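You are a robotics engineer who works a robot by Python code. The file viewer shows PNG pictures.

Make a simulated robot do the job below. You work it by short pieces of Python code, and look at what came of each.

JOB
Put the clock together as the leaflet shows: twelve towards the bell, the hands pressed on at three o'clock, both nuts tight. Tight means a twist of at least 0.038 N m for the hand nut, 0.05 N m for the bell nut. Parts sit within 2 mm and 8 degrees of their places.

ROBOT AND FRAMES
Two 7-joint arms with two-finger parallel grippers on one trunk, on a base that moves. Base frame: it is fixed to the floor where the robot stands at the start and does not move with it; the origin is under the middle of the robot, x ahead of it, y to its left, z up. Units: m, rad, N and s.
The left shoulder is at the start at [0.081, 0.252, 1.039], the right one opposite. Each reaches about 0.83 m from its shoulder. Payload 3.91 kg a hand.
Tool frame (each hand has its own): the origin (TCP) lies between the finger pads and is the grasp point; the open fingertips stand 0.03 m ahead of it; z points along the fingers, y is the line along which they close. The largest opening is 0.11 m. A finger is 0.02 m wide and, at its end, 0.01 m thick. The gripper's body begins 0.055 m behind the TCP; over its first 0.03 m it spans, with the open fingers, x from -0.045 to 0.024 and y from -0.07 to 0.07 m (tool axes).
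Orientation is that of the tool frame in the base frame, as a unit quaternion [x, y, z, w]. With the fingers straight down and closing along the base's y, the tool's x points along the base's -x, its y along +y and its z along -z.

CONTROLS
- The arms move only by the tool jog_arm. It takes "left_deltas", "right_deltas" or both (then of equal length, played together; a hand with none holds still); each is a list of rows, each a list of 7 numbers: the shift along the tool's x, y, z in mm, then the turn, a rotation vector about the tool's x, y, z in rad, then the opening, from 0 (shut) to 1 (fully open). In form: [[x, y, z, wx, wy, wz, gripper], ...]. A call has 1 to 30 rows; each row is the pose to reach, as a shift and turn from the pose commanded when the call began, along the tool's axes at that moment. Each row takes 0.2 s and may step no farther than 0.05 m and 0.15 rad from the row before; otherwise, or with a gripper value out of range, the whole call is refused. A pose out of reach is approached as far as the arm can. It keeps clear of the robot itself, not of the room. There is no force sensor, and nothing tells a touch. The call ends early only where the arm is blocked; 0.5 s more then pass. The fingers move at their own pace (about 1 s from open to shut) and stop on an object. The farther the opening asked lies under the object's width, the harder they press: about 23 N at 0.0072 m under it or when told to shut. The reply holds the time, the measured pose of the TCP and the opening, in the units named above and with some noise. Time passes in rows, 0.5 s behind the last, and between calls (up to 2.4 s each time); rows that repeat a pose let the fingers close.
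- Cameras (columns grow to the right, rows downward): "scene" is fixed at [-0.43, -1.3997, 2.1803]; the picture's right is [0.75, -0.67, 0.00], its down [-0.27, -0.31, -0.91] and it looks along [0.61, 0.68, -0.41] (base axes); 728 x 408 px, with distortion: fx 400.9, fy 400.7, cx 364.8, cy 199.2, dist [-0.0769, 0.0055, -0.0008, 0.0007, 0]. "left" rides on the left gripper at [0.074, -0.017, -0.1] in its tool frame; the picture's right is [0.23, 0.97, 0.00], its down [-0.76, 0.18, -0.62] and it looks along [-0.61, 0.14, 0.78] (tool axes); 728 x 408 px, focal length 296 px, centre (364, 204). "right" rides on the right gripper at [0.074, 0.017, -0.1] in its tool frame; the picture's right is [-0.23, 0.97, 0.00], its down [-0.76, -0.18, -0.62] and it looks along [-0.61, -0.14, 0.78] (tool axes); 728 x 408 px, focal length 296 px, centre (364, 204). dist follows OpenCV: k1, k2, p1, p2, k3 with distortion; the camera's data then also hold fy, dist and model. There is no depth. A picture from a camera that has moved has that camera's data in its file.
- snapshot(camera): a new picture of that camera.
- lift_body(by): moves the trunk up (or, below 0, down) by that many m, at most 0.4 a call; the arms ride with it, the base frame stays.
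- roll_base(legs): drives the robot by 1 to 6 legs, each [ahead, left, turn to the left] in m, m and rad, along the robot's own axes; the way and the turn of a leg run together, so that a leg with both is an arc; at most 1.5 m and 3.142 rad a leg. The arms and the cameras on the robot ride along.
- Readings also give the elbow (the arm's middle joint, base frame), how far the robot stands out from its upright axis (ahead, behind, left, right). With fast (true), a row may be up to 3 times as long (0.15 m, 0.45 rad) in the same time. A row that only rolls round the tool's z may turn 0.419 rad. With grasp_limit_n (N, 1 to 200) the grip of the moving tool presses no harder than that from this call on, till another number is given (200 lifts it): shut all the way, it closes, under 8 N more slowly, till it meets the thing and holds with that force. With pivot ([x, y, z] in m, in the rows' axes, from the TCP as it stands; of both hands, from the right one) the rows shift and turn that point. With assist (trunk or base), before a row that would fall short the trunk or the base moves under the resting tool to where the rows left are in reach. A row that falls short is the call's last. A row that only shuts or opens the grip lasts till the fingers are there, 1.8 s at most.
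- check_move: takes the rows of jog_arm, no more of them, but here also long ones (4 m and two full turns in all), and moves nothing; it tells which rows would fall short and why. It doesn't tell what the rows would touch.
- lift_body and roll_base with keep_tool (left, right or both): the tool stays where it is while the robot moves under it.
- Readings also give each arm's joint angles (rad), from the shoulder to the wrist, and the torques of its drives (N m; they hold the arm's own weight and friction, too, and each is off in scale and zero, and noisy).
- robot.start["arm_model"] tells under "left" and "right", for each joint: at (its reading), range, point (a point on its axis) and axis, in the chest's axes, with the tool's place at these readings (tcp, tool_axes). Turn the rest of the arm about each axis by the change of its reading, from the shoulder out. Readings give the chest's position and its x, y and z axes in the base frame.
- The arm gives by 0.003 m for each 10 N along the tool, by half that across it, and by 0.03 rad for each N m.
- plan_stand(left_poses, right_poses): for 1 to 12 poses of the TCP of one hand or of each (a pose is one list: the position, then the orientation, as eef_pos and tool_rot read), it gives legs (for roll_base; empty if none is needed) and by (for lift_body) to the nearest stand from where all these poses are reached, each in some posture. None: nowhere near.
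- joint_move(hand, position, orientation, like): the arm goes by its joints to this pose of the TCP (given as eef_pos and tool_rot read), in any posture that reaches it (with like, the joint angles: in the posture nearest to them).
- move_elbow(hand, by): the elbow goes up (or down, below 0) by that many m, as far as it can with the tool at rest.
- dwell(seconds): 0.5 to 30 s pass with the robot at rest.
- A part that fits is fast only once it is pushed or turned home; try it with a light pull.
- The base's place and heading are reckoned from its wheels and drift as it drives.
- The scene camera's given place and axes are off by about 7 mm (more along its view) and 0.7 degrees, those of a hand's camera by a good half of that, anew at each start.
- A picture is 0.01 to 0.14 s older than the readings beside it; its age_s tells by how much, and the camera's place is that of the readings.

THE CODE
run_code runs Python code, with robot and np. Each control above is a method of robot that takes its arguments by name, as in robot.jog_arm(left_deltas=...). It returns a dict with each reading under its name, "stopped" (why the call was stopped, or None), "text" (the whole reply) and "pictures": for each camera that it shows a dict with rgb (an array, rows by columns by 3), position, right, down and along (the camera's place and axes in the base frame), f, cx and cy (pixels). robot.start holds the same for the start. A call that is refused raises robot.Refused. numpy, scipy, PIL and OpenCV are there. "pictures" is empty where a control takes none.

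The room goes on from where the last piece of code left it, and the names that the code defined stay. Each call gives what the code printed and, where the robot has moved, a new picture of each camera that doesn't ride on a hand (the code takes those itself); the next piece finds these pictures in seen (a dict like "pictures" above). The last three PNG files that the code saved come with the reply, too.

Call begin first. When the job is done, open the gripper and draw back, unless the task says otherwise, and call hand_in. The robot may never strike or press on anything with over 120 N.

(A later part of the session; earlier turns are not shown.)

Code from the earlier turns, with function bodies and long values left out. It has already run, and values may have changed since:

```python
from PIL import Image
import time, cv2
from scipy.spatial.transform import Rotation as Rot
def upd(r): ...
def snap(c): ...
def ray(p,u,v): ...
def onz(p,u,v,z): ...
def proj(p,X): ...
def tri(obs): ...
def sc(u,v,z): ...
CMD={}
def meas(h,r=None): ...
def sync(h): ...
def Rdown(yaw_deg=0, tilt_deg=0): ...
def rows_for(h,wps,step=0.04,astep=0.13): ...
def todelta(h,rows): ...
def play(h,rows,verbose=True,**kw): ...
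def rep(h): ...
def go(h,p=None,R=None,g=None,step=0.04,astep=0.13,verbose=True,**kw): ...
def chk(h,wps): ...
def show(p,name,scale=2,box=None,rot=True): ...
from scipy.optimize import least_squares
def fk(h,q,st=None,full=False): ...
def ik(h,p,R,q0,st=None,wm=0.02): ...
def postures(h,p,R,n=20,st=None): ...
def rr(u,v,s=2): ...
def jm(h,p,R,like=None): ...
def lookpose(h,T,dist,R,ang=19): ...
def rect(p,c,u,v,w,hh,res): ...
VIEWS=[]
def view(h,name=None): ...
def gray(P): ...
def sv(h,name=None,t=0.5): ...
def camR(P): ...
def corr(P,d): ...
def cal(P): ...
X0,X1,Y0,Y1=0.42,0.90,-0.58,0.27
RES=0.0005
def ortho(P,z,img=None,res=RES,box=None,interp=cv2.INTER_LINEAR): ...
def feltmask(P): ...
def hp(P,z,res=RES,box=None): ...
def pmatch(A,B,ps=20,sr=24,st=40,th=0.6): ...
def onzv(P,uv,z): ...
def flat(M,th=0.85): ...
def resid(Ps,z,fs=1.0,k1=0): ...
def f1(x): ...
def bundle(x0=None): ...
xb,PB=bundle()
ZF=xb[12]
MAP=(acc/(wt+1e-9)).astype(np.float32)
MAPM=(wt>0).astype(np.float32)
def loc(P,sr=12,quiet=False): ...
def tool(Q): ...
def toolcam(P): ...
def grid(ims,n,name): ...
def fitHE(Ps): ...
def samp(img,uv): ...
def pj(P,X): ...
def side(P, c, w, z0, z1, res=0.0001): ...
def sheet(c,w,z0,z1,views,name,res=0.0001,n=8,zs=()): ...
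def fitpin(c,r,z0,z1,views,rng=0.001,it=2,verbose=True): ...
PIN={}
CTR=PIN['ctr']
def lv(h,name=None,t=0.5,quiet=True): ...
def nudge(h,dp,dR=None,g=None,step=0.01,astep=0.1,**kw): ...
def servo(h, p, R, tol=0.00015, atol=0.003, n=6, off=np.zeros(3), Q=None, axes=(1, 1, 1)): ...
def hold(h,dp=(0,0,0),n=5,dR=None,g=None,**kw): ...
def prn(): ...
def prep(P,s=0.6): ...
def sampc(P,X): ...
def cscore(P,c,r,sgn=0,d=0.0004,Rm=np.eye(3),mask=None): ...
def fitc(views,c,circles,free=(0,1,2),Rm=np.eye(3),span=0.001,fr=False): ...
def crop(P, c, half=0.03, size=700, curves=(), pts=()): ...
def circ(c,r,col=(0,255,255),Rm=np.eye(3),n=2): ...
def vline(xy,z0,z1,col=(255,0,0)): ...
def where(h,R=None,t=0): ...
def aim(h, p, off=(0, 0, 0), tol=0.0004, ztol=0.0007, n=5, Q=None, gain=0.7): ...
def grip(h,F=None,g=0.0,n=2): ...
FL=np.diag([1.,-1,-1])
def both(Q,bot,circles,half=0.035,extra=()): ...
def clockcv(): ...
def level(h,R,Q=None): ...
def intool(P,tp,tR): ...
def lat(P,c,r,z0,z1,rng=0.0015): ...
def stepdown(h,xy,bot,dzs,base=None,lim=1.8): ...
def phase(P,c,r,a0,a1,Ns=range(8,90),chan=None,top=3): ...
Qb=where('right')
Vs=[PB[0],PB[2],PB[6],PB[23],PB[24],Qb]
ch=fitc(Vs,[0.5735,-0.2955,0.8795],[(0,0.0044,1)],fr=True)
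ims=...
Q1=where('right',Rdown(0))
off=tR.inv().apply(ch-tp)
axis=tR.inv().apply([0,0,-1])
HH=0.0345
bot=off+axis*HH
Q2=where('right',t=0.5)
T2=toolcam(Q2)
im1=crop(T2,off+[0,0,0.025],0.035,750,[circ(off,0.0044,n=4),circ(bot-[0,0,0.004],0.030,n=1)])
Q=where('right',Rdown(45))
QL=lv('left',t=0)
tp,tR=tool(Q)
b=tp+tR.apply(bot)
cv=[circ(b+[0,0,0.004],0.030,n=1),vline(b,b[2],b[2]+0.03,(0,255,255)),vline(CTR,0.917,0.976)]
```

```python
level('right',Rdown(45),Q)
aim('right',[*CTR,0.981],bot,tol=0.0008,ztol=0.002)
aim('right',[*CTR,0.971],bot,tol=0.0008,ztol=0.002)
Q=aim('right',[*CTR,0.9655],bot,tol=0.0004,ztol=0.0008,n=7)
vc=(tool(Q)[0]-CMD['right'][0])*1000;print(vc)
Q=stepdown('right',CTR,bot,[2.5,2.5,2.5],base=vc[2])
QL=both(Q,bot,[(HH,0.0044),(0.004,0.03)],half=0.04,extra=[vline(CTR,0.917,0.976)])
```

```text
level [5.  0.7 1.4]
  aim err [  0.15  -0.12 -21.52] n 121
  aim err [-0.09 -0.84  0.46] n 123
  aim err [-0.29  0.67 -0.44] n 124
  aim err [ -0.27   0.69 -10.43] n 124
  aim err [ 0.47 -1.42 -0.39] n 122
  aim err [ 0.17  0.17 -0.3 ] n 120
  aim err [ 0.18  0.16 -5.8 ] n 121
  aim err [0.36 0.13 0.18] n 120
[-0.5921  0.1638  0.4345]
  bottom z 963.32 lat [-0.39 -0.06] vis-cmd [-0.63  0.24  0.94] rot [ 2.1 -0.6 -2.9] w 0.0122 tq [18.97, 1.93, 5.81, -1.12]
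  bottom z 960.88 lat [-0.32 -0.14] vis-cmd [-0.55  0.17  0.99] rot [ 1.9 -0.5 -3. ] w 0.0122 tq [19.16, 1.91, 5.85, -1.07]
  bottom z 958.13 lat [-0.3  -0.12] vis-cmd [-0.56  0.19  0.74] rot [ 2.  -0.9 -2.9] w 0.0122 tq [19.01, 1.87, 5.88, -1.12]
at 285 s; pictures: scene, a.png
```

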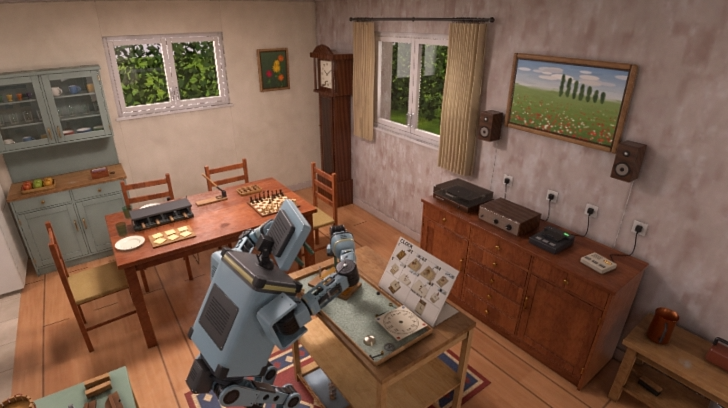

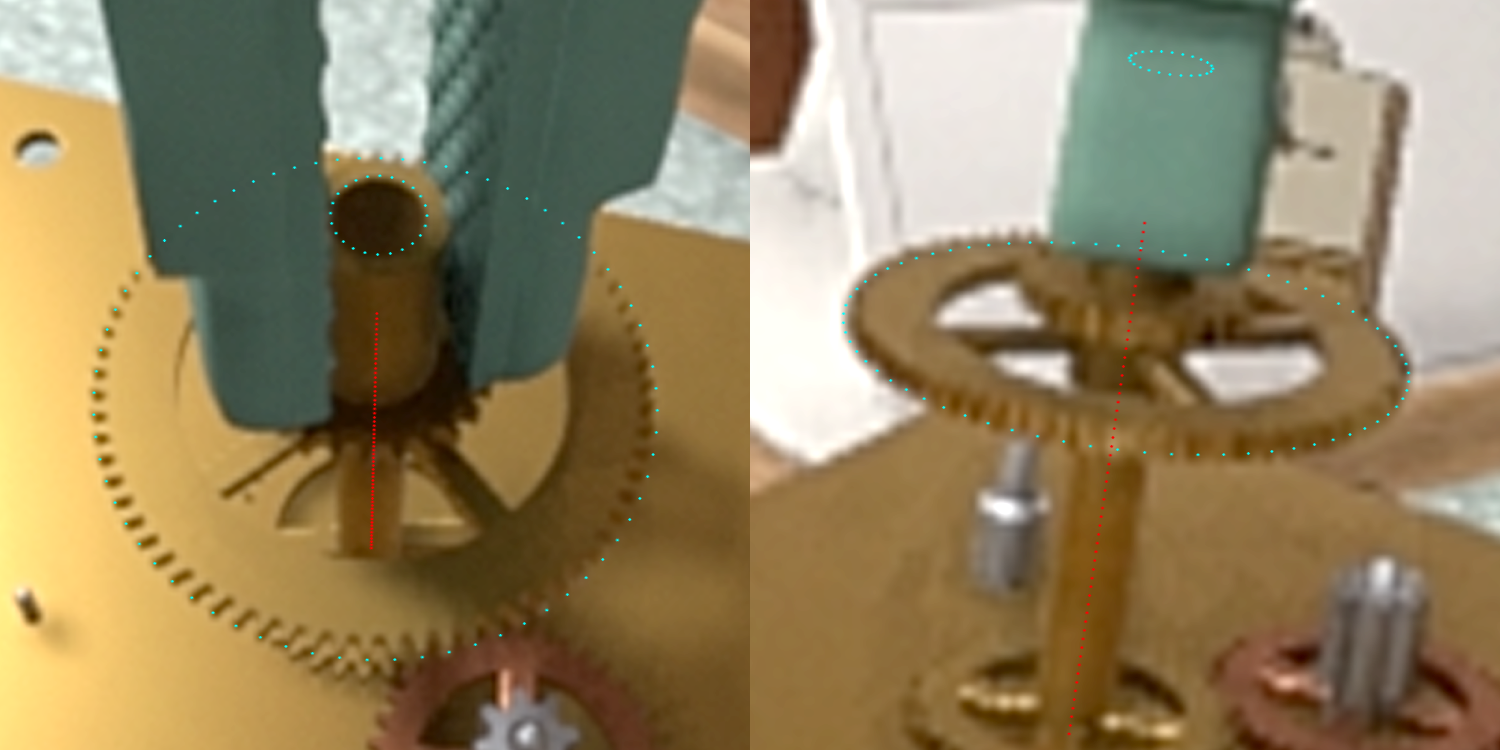

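```python
Q=stepdown('right',CTR,bot,[5,5,5,5,4,3,3,3,2,2,1.5,1.5],base=0.7)
QL=both(Q,bot,[(HH,0.0044),(0.004,0.03)],half=0.04,extra=[vline(CTR,0.917,0.976)])
```

```text
bottom z 952.64 lat [-0.65 -0.51] vis-cmd [-0.91 -0.2   0.26] rot [ 2.  -1.  -2.7] w 0.0122 tq [19.56, 1.92, 6.11, -1.22]
  bottom z 948.16 lat [-0.49 -0.72] vis-cmd [-0.73 -0.41  0.78] rot [ 2.  -0.5 -2.8] w 0.0122 tq [19.47, 1.8, 6.02, -1.02]
  bottom z 942.56 lat [-0.6  -0.77] vis-cmd [-0.81 -0.44  0.17] rot [ 1.7  0.1 -2.7] w 0.0122 tq [19.82, 1.77, 6.18, -0.85]
  bottom z 938.48 lat [-0.91 -0.16] vis-cmd [-1.19  0.15  1.1 ] rot [ 2.2 -1.4 -2.8] w 0.0122 tq [19.05, 0.69, 6.13, -1.32]
  bottom z 933.99 lat [-0.62  0.23] vis-cmd [-0.87  0.55  0.6 ] rot [ 1.9 -0.8 -2.6] w 0.0122 tq [19.66, 1.65, 6.42, -0.89]
  bottom z 931.05 lat [-0.64  0.32] vis-cmd [-0.9   0.61  0.67] rot [ 2.3 -1.  -2.5] w 0.0122 tq [18.99, 1.72, 6.01, -1.0]
  bottom z 927.87 lat [-0.51  0.27] vis-cmd [-0.75  0.59  0.48] rot [ 1.9 -0.7 -2.7] w 0.0122 tq [19.12, 1.68, 6.05, -1.1]
  bottom z 925.06 lat [ 0.25 -0.36] vis-cmd [ 0.01 -0.05  0.67] rot [ 2.  -0.6 -2.6] w 0.0122 tq [19.08, 1.61, 6.04, -1.21]
  bottom z 922.72 lat [-0.41  0.29] vis-cmd [-0.67  0.61  0.34] rot [ 1.8 -1.  -2.9] w 0.0122 tq [19.15, 1.47, 6.1, -1.13]
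  bottom z 920.99 lat [-0.37  0.35] vis-cmd [-0.62  0.64  0.6 ] rot [ 2.3 -0.9 -2.8] w 0.0122 tq [19.08, 1.66, 6.07, -1.0]
  bottom z 920.81 lat [-0.37  0.34] vis-cmd [-0.66  0.64  1.93] rot [ 2.3 -1.6 -2.9] w 0.0122 tq [18.04, 1.13, 5.47, -0.85]
  bottom z 920.80 lat [-0.36  0.32] vis-cmd [-0.69  0.61  3.41] rot [ 2.4 -2.4 -2.9] w 0.0122 tq [16.95, 0.84, 4.68, -0.67]
  resistance
at 292 s; pictures: scene, a.png
```

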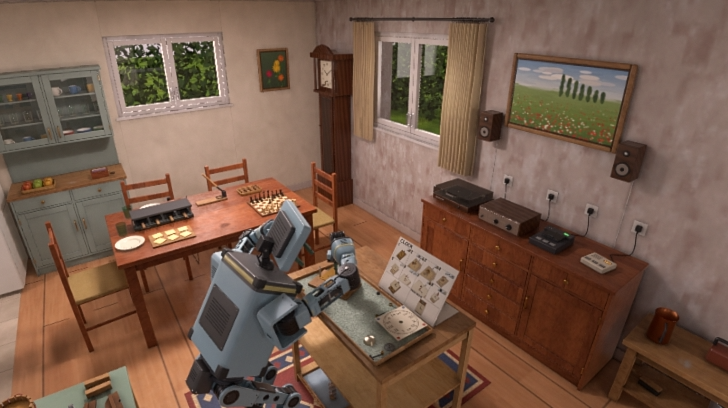

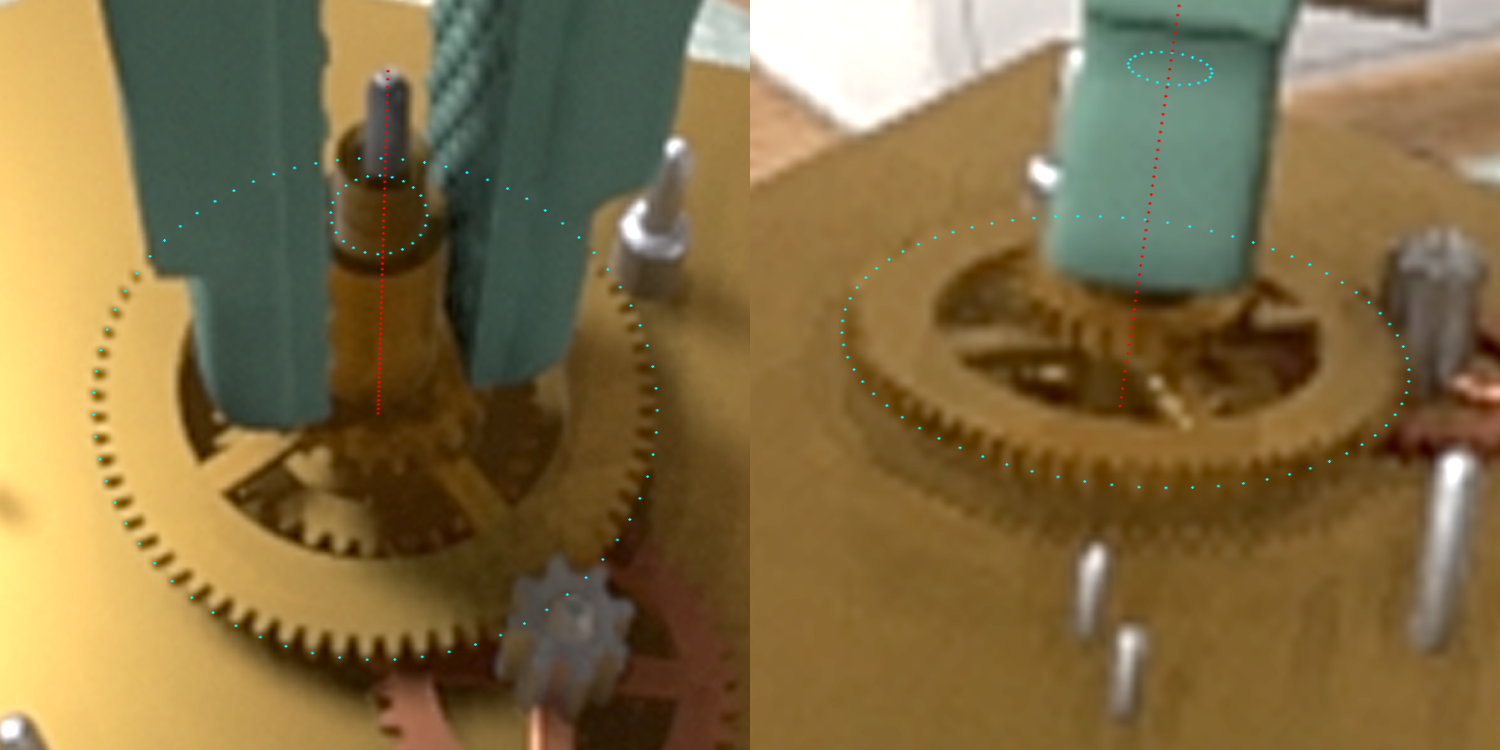

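```python
hold('right',[0,0,0.002],n=1)
grip('right',g=0.25)
nudge('right',[0,0,0.03],step=0.01);nudge('right',[0,0,0.05],step=0.02)
Q=where('right',t=0.5);QL=lv('left',t=0)
b=np.r_[CTR,0.9208];cv=[circ(b+[0,0,HH],0.0065,n=4),circ(b+[0,0,0.004],0.03)]+clockcv()
ims=[crop(Q,b,0.07,750,cv),crop(QL,b+[0,0,0.02],0.045,750,cv)]
go('right',[0.60,-0.25,1.03],Rdown(50,0),verbose=False)
go('right',[0.545,-0.46,0.95],Rdown(50,0),g=0.3,verbose=False);Qa=where('right',t=0.5)
go('right',[0.524,-0.483,0.925],Rdown(84,0),verbose=False);hold('right',n=3);Qb=where('right');rep('right')
Vs=[PB[0],PB[1],PB[2],Qa,Qb]
print(tri([(P,*proj(P,[0.5235,-0.4825,0.866])[0]) for P in Vs]))
ims+=[crop(P,np.array([0.515,-0.48,0.856]),0.055,750,[circ([0.5235,-0.4825,0.866],0.0055,n=4)]) for P in (Qa,Qb)]
grid(ims,2,'a')
```

```text
width 0.0274
  tcp [ 689.55   21.78 1047.04] vis-cmd [-0.7  -0.02  0.24] rot [ 2.  -0.2 -2.4] n 136 w 0.0274
  tcp [ 544.52 -459.82  950.01] vis-cmd [-0.48  0.18  0.01] rot [-4.5 -2.2  2.8] n 95 w 0.0333
  tcp [ 524.36 -483.06  927.48] vis-cmd [ 0.36 -0.06  2.48] rot [-6.7 -1.6  0.6] n 12 w 0.0333
right pos [ 0.5245 -0.4844  0.9268] err mm [ 0.5 -1.4  1.8] rot err [-0.003  -0.0027  0.0015] w 0.0333 q [2.238, 1.609, -1.452, 1.974, 1.648, -1.765, -1.089]
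(array([ 0.5235, -0.4825,  0.866 ]), array([0., 0., 0., 0., 0.]))
at 302 s; pictures: scene, a.png
```

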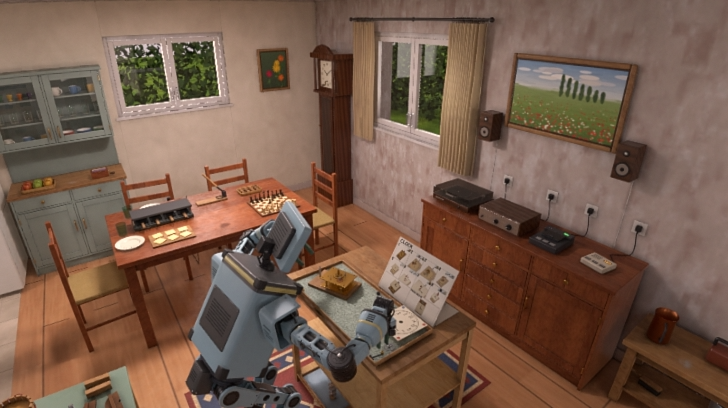

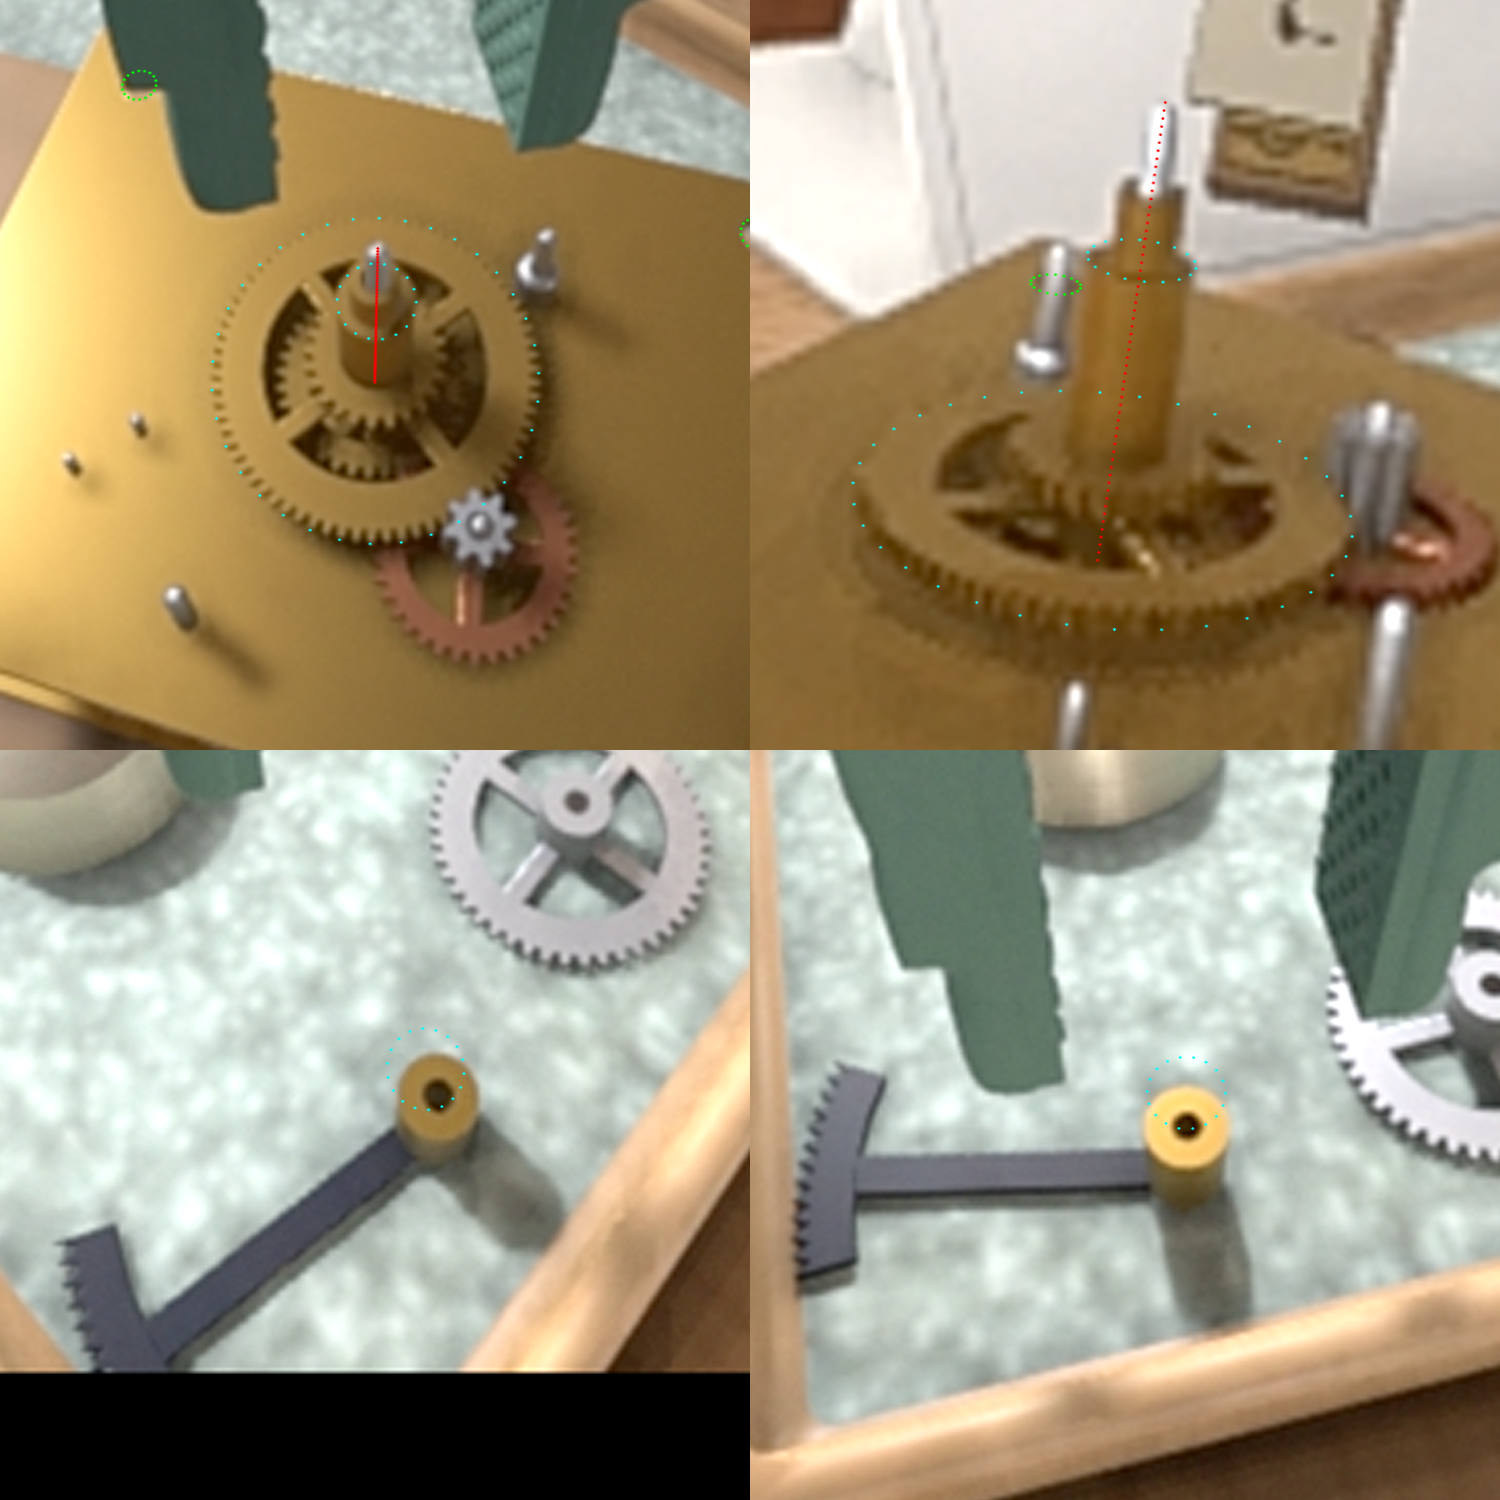

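```python
def loc(P,sr=12,quiet=False):
    Q=cal(P);Q0=Q;n=0
    Q0={k:v for k,v in Q0.items() if k!='_f'};Q=Q0
    for it in range(2):
        Bh=hp(Q,ZF);m=pmatch((MAP,MAPM,np.eye(3)),Bh,ps=14,sr=sr if it==0 else 3,st=20,th=0.8)
        if len(m)<90: m=pmatch((MAP,MAPM,np.eye(3)),Bh,ps=10,sr=min(sr,7) if it==0 else 3,st=8,th=0.8)
        if len(m)<8: print('loc failed',len(m));Q0['ok']=False;return Q0
        X=np.c_[X1-m[:,6]*RES,Y1-m[:,5]*RES];uv=m[:,2:4]
        def f(d): return np.r_[((onzv(corr(Q0,d),uv,ZF)[:,:2]-X)*1000/0.05).ravel(),d/np.array([.002]*3+[.004]*3)]
        s=least_squares(f,np.zeros(6),loss='cauchy',f_scale=2,x_scale=0.001);Q=corr(Q0,s.x)
    Q['ok']=True;Q['n']=len(m);Q['uv']=uv
    if not quiet: print('loc',P['h'],'n',len(m),'res',round(np.median(np.abs(s.fun))*0.05,3),'dpos',np.round((Q['position']-Q0['position'])*1000,2),'drot',np.round(s.x[3:]*1000,1))
    return Q
Qb=loc(VIEWS[Qb['id']]);print(tool(Qb)[0],(tool(Qb)[1]*Rdown(84).inv()).as_rotvec())
im=Qb['rgb'].copy();im[feltmask(Qb)>0]//=2
for u,v in Qb['uv']: cv2.circle(im,(int(u),int(v)),1,(255,0,0),-1)
show({'rgb':im},'a')
Vs=[PB[0],PB[1],PB[2],Qa,Qb]
cr=fitc(Vs,[0.523,-0.4865,0.866],[(0,0.0021,1),(0,0.0055,0)],span=0.002,fr=True)
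cs=fitc(Vs[:4],[0.5755,-0.476,0.862],[(0,0.0021,1)],span=0.002,fr=True)
grid([crop(P,cr,0.02,300,[circ(cr,0.0021,n=4),circ(cr,0.0055,n=4),circ([*cr[:2],ZF],0.0055,n=4)]) for P in Vs]+[crop(P,cs,0.03,300,[circ(cs,0.0021,n=4),circ([*cs[:2],0.849],0.025)]) for P in Vs],5,'b')
```

```text
loc right n 151 res 0.044 dpos [0.26 0.03 0.39] drot [ 1.1 -0.5  0.2]
[ 0.5245 -0.4831  0.9271] [-0.0044 -0.0015  0.0015]
fit [ 522.65 -485.61  861.55] [1.75 6.  ] 0.63
fit [ 576.62 -476.83  857.6 ] [1.79] 0.533
at 302 s; pictures: a.png, b.png
```

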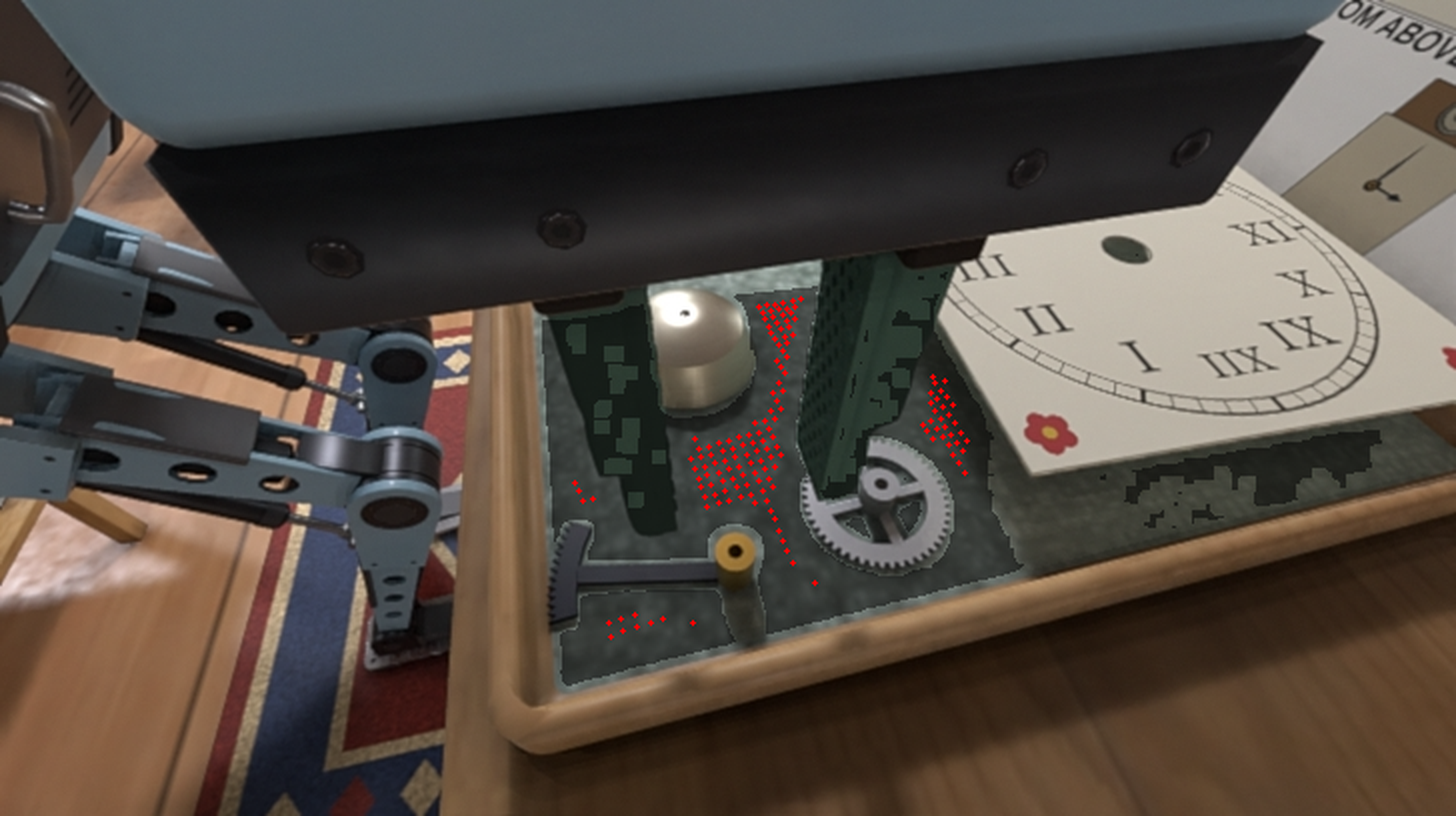

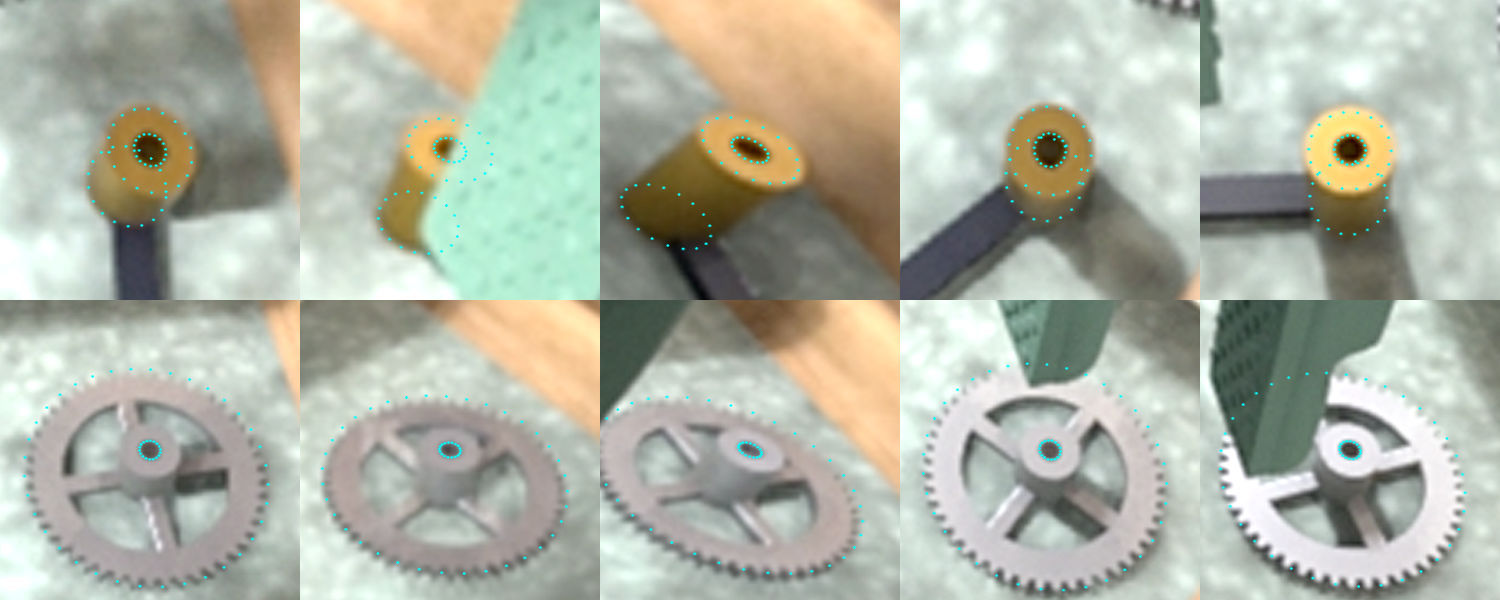

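```python
def armdir(P,c,z,a0,r0,r1,hw,rng=12):
    # direction of a dark bar that leaves c
    best=[]
    for a in np.radians(np.arange(a0-rng,a0+rng,0.1)):
        d=np.array([np.cos(a),np.sin(a),0]);n=np.array([-d[1],d[0],0]);X=np.array([c[0],c[1],z])+np.linspace(r0,r1,40)[:,None]*d
        L=lambda o:np.log(sampc(P,X+n*o).sum(-1)+15).mean()
        best.append((L(hw+0.0005)+L(-hw-0.0005)-L(hw-0.0005)-L(-hw+0.0005)-L(0)*0.3,np.degrees(a)))
    return max(best)[1]
for P in (Qa,Qb,PB[0],PB[2]): print(armdir(P,cr,0.8475,166,0.01,0.045,0.003))
level('right',Rdown(84),Qb)
go('right',g=0.22,verbose=False)
aim('right',[cr[0],cr[1],0.90],tol=0.001,ztol=0.002)
Q=aim('right',[cr[0],cr[1],0.8818],tol=0.0007,ztol=0.0008)
Image.fromarray(np.hstack([ortho(Qb,0.8485,res=0.00012,box=(0.45,0.54,-0.52,-0.43),interp=cv2.INTER_CUBIC)[0][:750,:750],crop(Q,cr,0.04,750,[circ(cr,0.006)])])).save('a.png')
```

```text
163.69999999999945
164.29999999999941
163.49999999999946
160.9999999999996
  level [ 4.4  1.5 -1.5]
  aim err [ -1.21  -3.11 -26.93] n 170
  aim err [-0.31 -0.53  0.7 ] n 115
  aim err [ -0.32  -0.52 -17.54] n 122
  aim err [ 0.6  -1.04 -0.17] n 105
  aim err [-0.16 -0.18 -0.27] n 95
at 307 s; pictures: scene, a.png
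```

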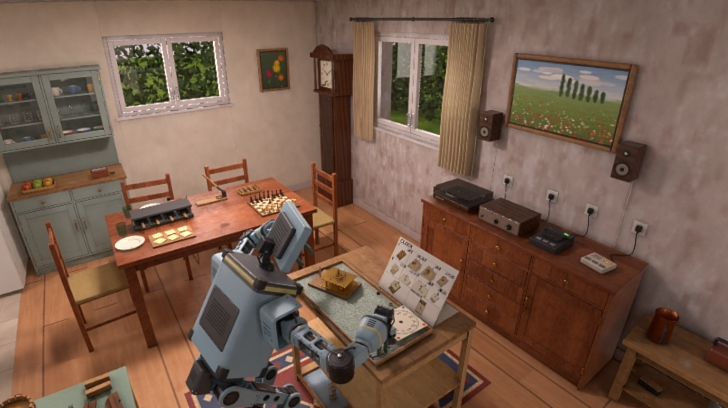

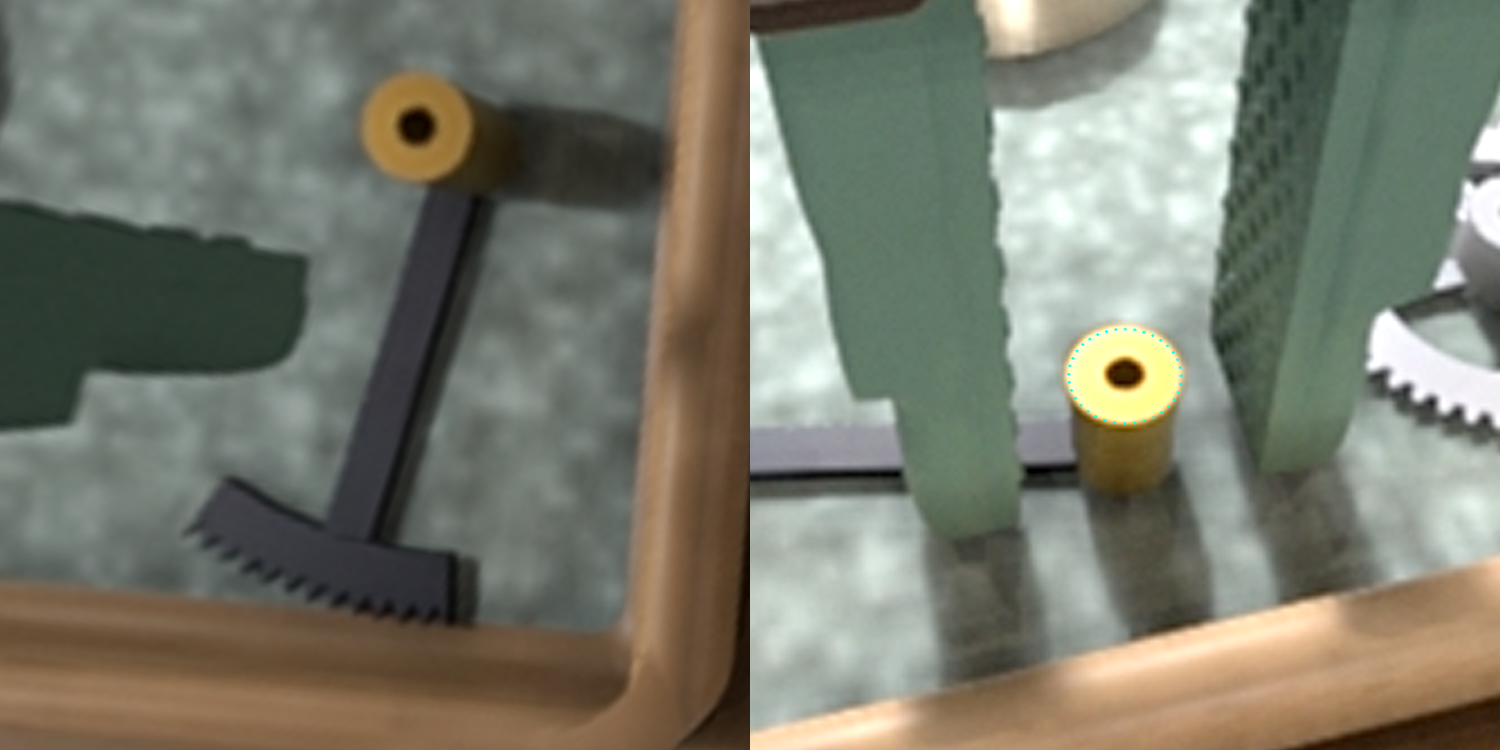

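```python
grip('right',14,n=4);hold('right',n=4)
Q1=where('right',Rdown(84));tp,tR=tool(Q1)
off=tR.inv().apply(cr-tp);print(off*1000)
nudge('right',[0.002,0,0.004],step=0.002);nudge('right',[0.002,0.001,0.02],step=0.005);nudge('right',[0.01,0.01,0.04],step=0.02)
Q2=where('right',t=0.5);T2=toolcam(Q2)
off[1]=0.0002
o2=fitc([T2],off,[(0,0.00175,1)],free=(0,1),Rm=FL)
HR=0.0157;bot=off+[0,0,HR]
def bar(c,a,r0,r1,hw,Rm=np.eye(3),col=(255,255,0)):
    a=np.radians(a);d=np.array([np.cos(a),np.sin(a),0]);n=np.array([-d[1],d[0],0])
    return (np.array(c)+np.vstack([np.linspace(r0,r1,25)[:,None]*d+s*hw*n for s in(-1,1)])@Rm.T,col)
at=tR.inv().apply([np.cos(np.radians(164)),np.sin(np.radians(164)),0]);at=np.degrees(np.arctan2(at[1],at[0]));print(at)
im1=crop(T2,bot+[0,0.02,0],0.05,750,[circ(off,0.006,n=4),bar(bot-[0,0,0.0027],at,0.006,0.048,0.0028)])
go('right',[0.58,-0.3,1.02],Rdown(40,0),verbose=False)
go('right',[0.62,-0.1,1.03],Rdown(0,0),verbose=False)
YR=84-164+63.6
go('right',[*PIN['rack'],1.03],Rdown(YR,0),step=0.025,verbose=False)
go('right',[*PIN['rack'],0.99],step=0.01,verbose=False);hold('right',n=3)
Q=where('right',Rdown(YR));QL=lv('left',t=0);tp,tR=tool(Q);b=tp+tR.apply(bot);print(b)
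cv=[circ(b,0.006,n=2),bar(b+[0,0,0.0027],63.6,0.006,0.048,0.0028),vline(PIN['rack'],0.917,0.938)]
grid([im1,crop(QL,b+[0.01,0.02,-0.01],0.05,750,cv),crop(Q,b+[0.01,0.02,-0.01],0.05,750,cv)],2,'a')
```

```text
width 0.0114
  tcp [ 522.87 -485.48  882.13] vis-cmd [-0.02  1.87  1.72] rot [1.8 4.8 1.4] n 132 w 0.0113
[ 0.1785  0.102  20.5814]
  tcp [ 536.82 -474.93  945.86] vis-cmd [-0.07  1.43  1.46] rot [-1.4  1.8  2.4] n 289 w 0.0113
fit [ 0.13  0.5  20.58] [1.75] 1.118
100.08054240781908
  tcp [638.17  28.13 991.3 ] vis-cmd [-0.96 -0.17  1.3 ] rot [-0.6  3.4  2.2] n 591 w 0.0113
[0.6379 0.0284 0.955 ]
at 320 s; pictures: scene, a.png
```

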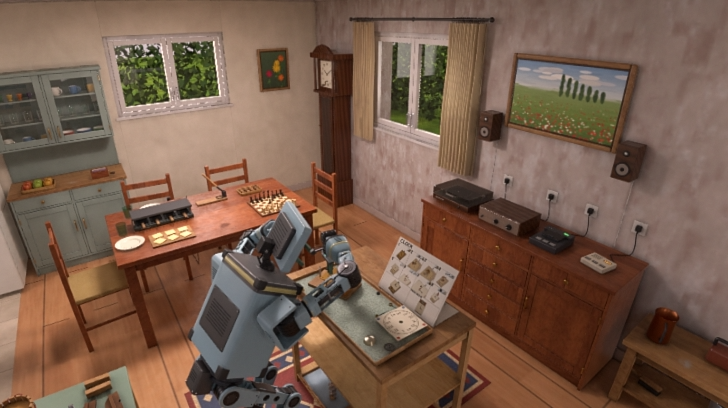

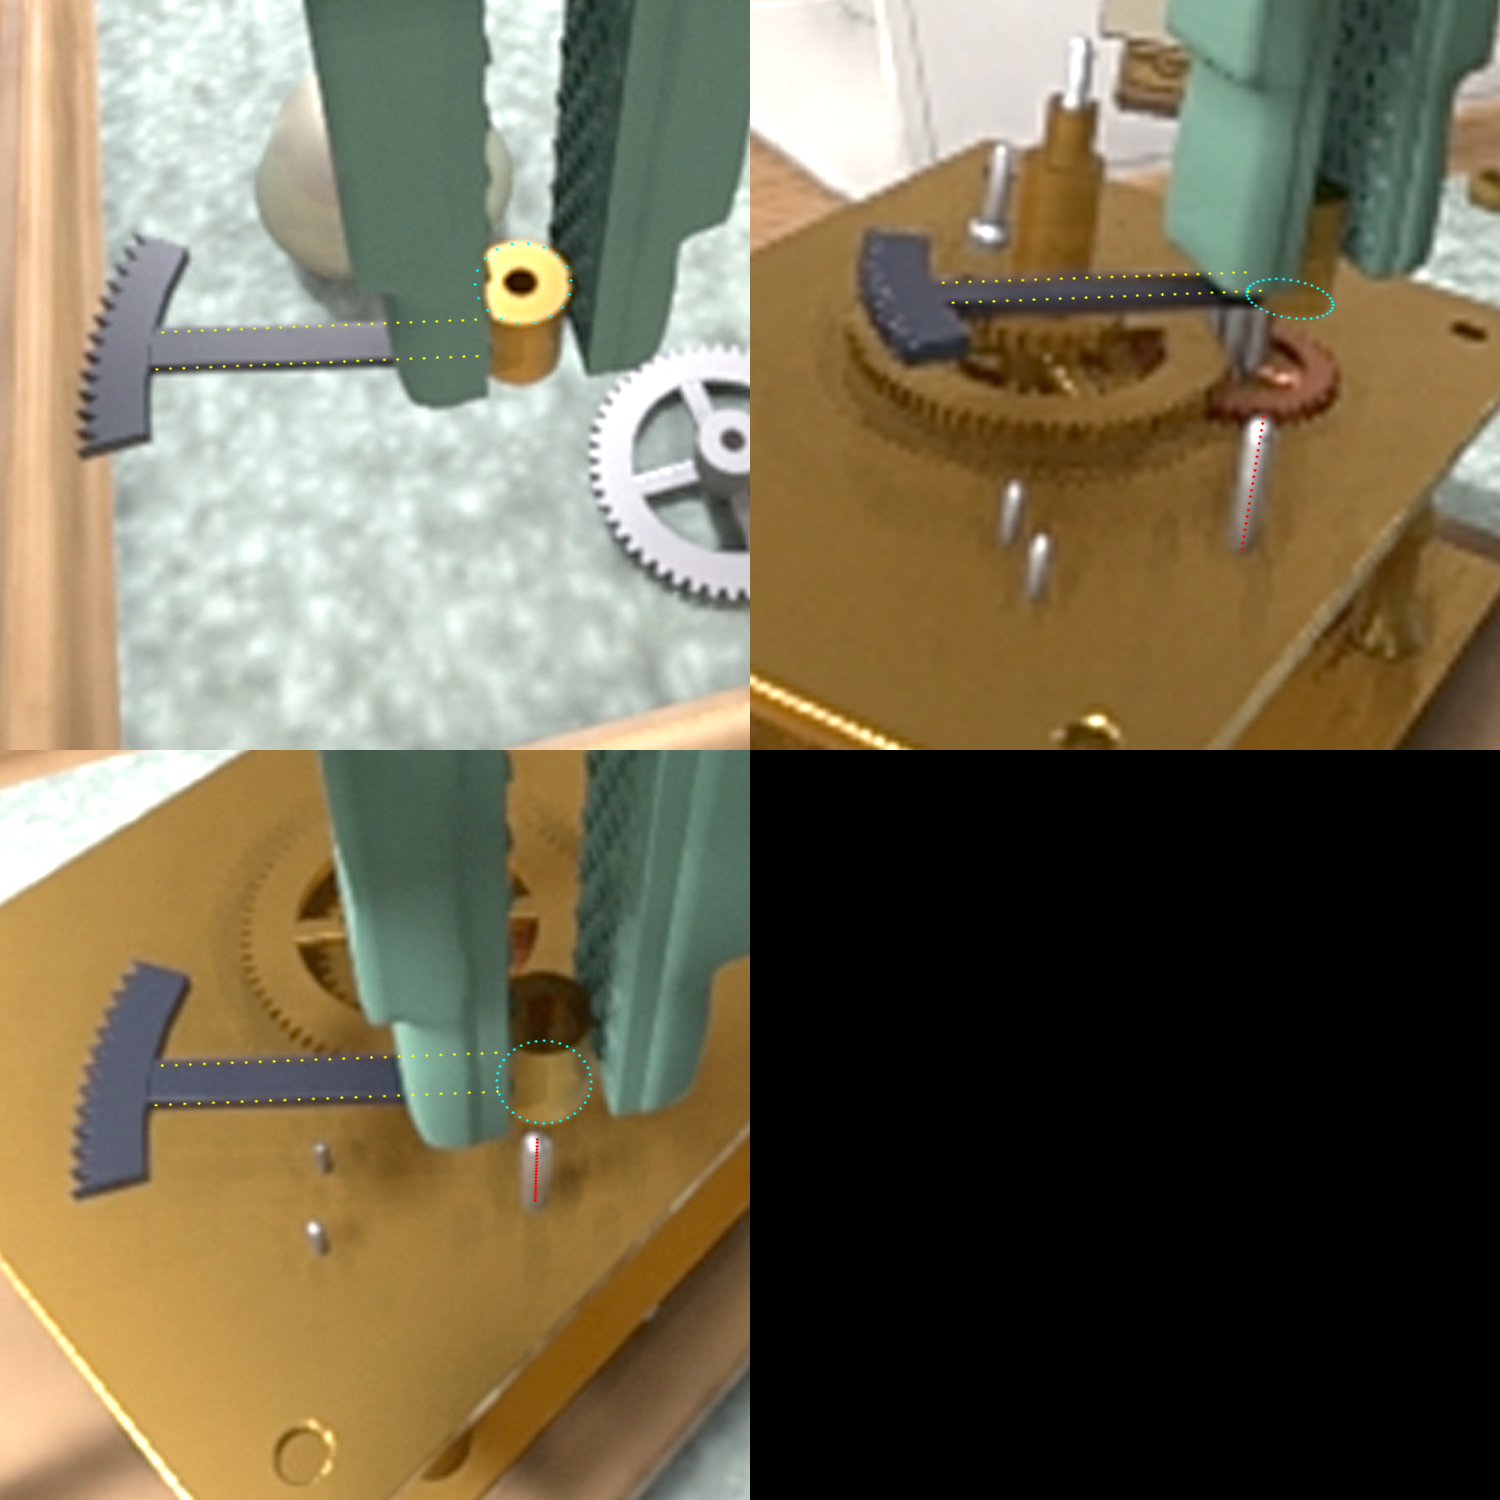

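```python
bot=np.array([0.00015,0.0004,0.0363])
level('right',Rdown(YR),Q)
aim('right',[*PIN['rack'],0.944],bot,tol=0.001,ztol=0.0015)
Q=aim('right',[*PIN['rack'],0.9392],bot,tol=0.0004,ztol=0.0008,n=7)
Q=stepdown('right',PIN['rack'],bot,[3,3,3],base=1.0)
tp,tR=tool(Q);b=tp+tR.apply(bot)
QL=both(Q,bot,[(HR,0.006)],half=0.06,extra=[bar(b+[0,0,0.0027],63.6,0.006,0.048,0.0028),vline(PIN['rack'],0.917,0.938)])
```

```text
level [ 0.6 -3.4 -2.2]
  aim err [  0.42  -0.97 -11.12] n 592
  aim err [0.25 0.23 0.53] n 540
  aim err [ 0.25  0.23 -4.28] n 543
  aim err [-0.6  -0.49  0.36] n 522
  aim err [0.08 0.42 0.37] n 521
  aim err [0.03 0.4  0.29] n 522
  aim err [ 0.08  0.4  -0.7 ] n 526
  aim err [ 0.17 -1.27 -0.69] n 524
  aim err [0.02 0.37 0.53] n 518
  bottom z 936.05 lat [ 0.   -0.19] vis-cmd [-0.75  0.52  1.02] rot [-0.8 -4.4  4.4] w 0.0113 tq [17.47, 1.86, 6.17, -1.51]
  bottom z 933.33 lat [ 0.03 -0.15] vis-cmd [-0.71  0.55  1.29] rot [-0.9 -4.3  4.2] w 0.0113 tq [17.52, 1.8, 6.16, -1.44]
  bottom z 930.04 lat [-0.07 -0.22] vis-cmd [-0.8   0.49  1.  ] rot [-1.1 -3.9  4.3] w 0.0113 tq [18.0, 1.91, 6.4, -1.45]
at 327 s; pictures: scene, a.png
```

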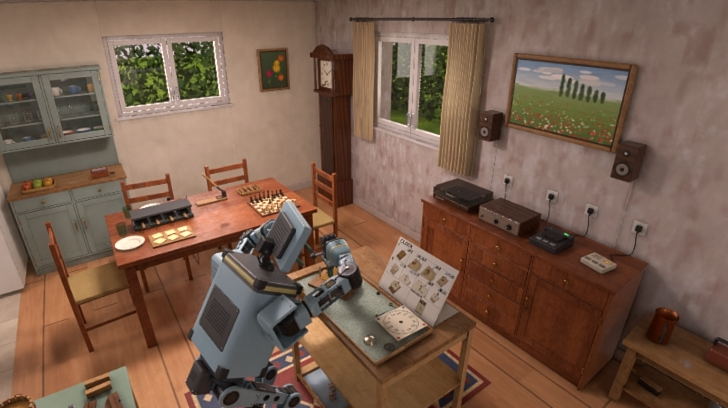

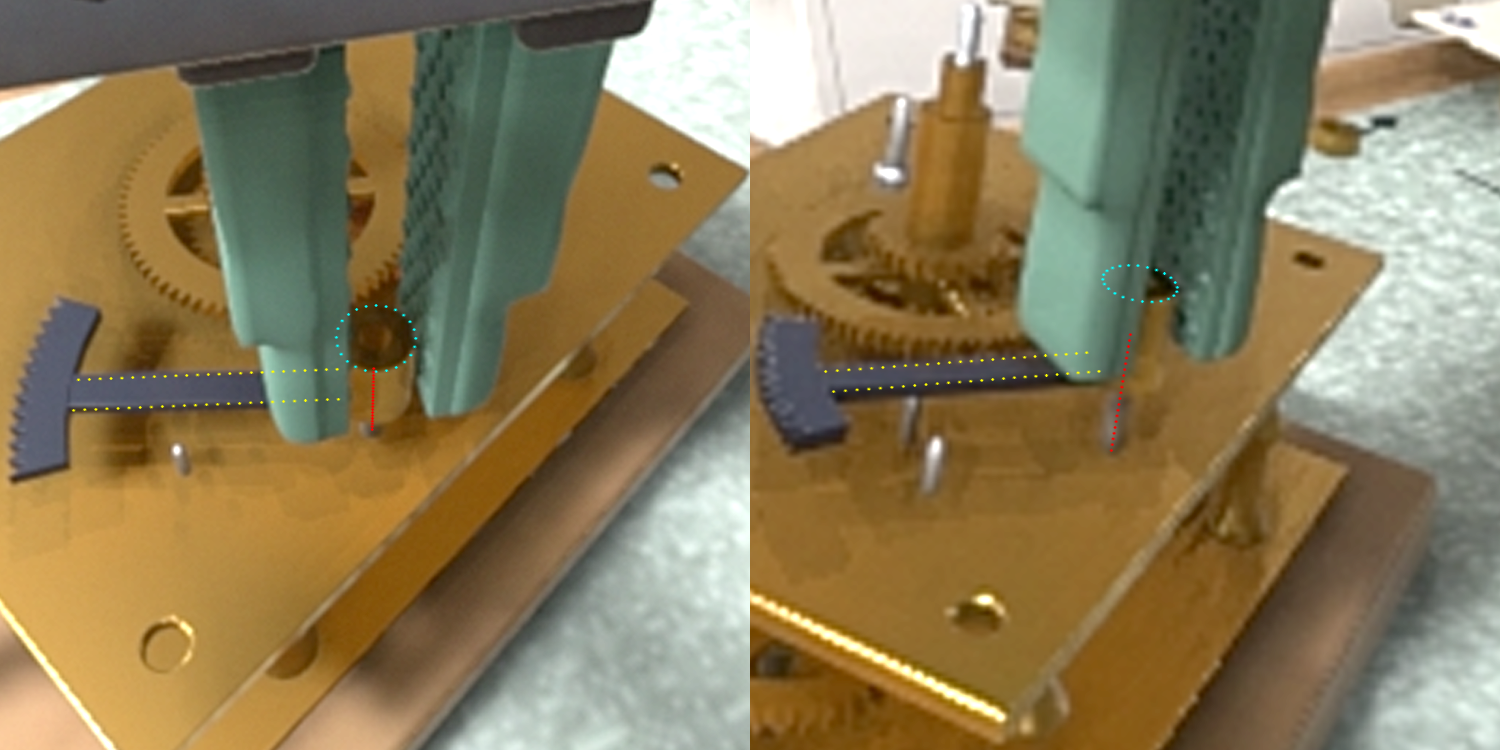

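```python
Q=stepdown('right',PIN['rack'],bot,[3,3,3,2,1.5,1.5,1.2],base=1.0,lim=1.4)
tp,tR=tool(Q);b=tp+tR.apply(bot)
if b[2]<0.9185:
    hold('right',[0,0,0.001],n=1)
    grip('right',g=0.2)
    nudge('right',[0,0,0.03],step=0.01);nudge('right',[0,0,0.05],step=0.02)
    Q=where('right',t=0.5)
QL=lv('left',t=0)
b=np.r_[PIN['rack'],0.917];cv=[circ(b+[0,0,HR],0.006,n=4),bar(b+[0,0,0.0027],63.6,0.006,0.048,0.0028)]+clockcv()
grid([crop(Q,b+[0.02,0.02,0],0.07,750,cv),crop(QL,b+[0.01,0.02,0.01],0.045,750,cv)],2,'a')
```

```text
bottom z 926.98 lat [-0.07 -0.29] vis-cmd [-0.8   0.42  0.94] rot [-1.1 -4.   4.3] w 0.0113 tq [17.97, 1.8, 6.33, -1.47]
  bottom z 923.99 lat [ 0.33 -0.62] vis-cmd [-0.38  0.06  0.96] rot [-0.  -3.5  4.7] w 0.0113 tq [17.65, 1.47, 6.14, -1.42]
  bottom z 920.61 lat [ 0.32 -0.61] vis-cmd [-0.43  0.11  0.57] rot [-1.1 -4.3  4.5] w 0.0113 tq [17.92, 2.0, 6.41, -1.44]
  bottom z 919.26 lat [ 0.37 -0.54] vis-cmd [-0.38  0.16  1.22] rot [-0.7 -4.4  4.4] w 0.0113 tq [17.38, 1.6, 6.3, -1.42]
  bottom z 917.50 lat [ 0.4  -0.46] vis-cmd [-0.36  0.24  0.96] rot [-0.6 -4.6  4.4] w 0.0113 tq [17.68, 1.64, 6.36, -1.36]
  bottom z 917.48 lat [ 0.39 -0.46] vis-cmd [-0.38  0.22  2.44] rot [-0.1 -5.1  4.4] w 0.0113 tq [16.7, 0.83, 5.65, -1.57]
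  resistance
width 0.0223
  tcp [ 640.15   27.75 1034.14] vis-cmd [0.52 0.57 1.81] rot [-0.3 -4.6  4.5] n 679 w 0.0223
at 334 s; pictures: scene, a.png
```

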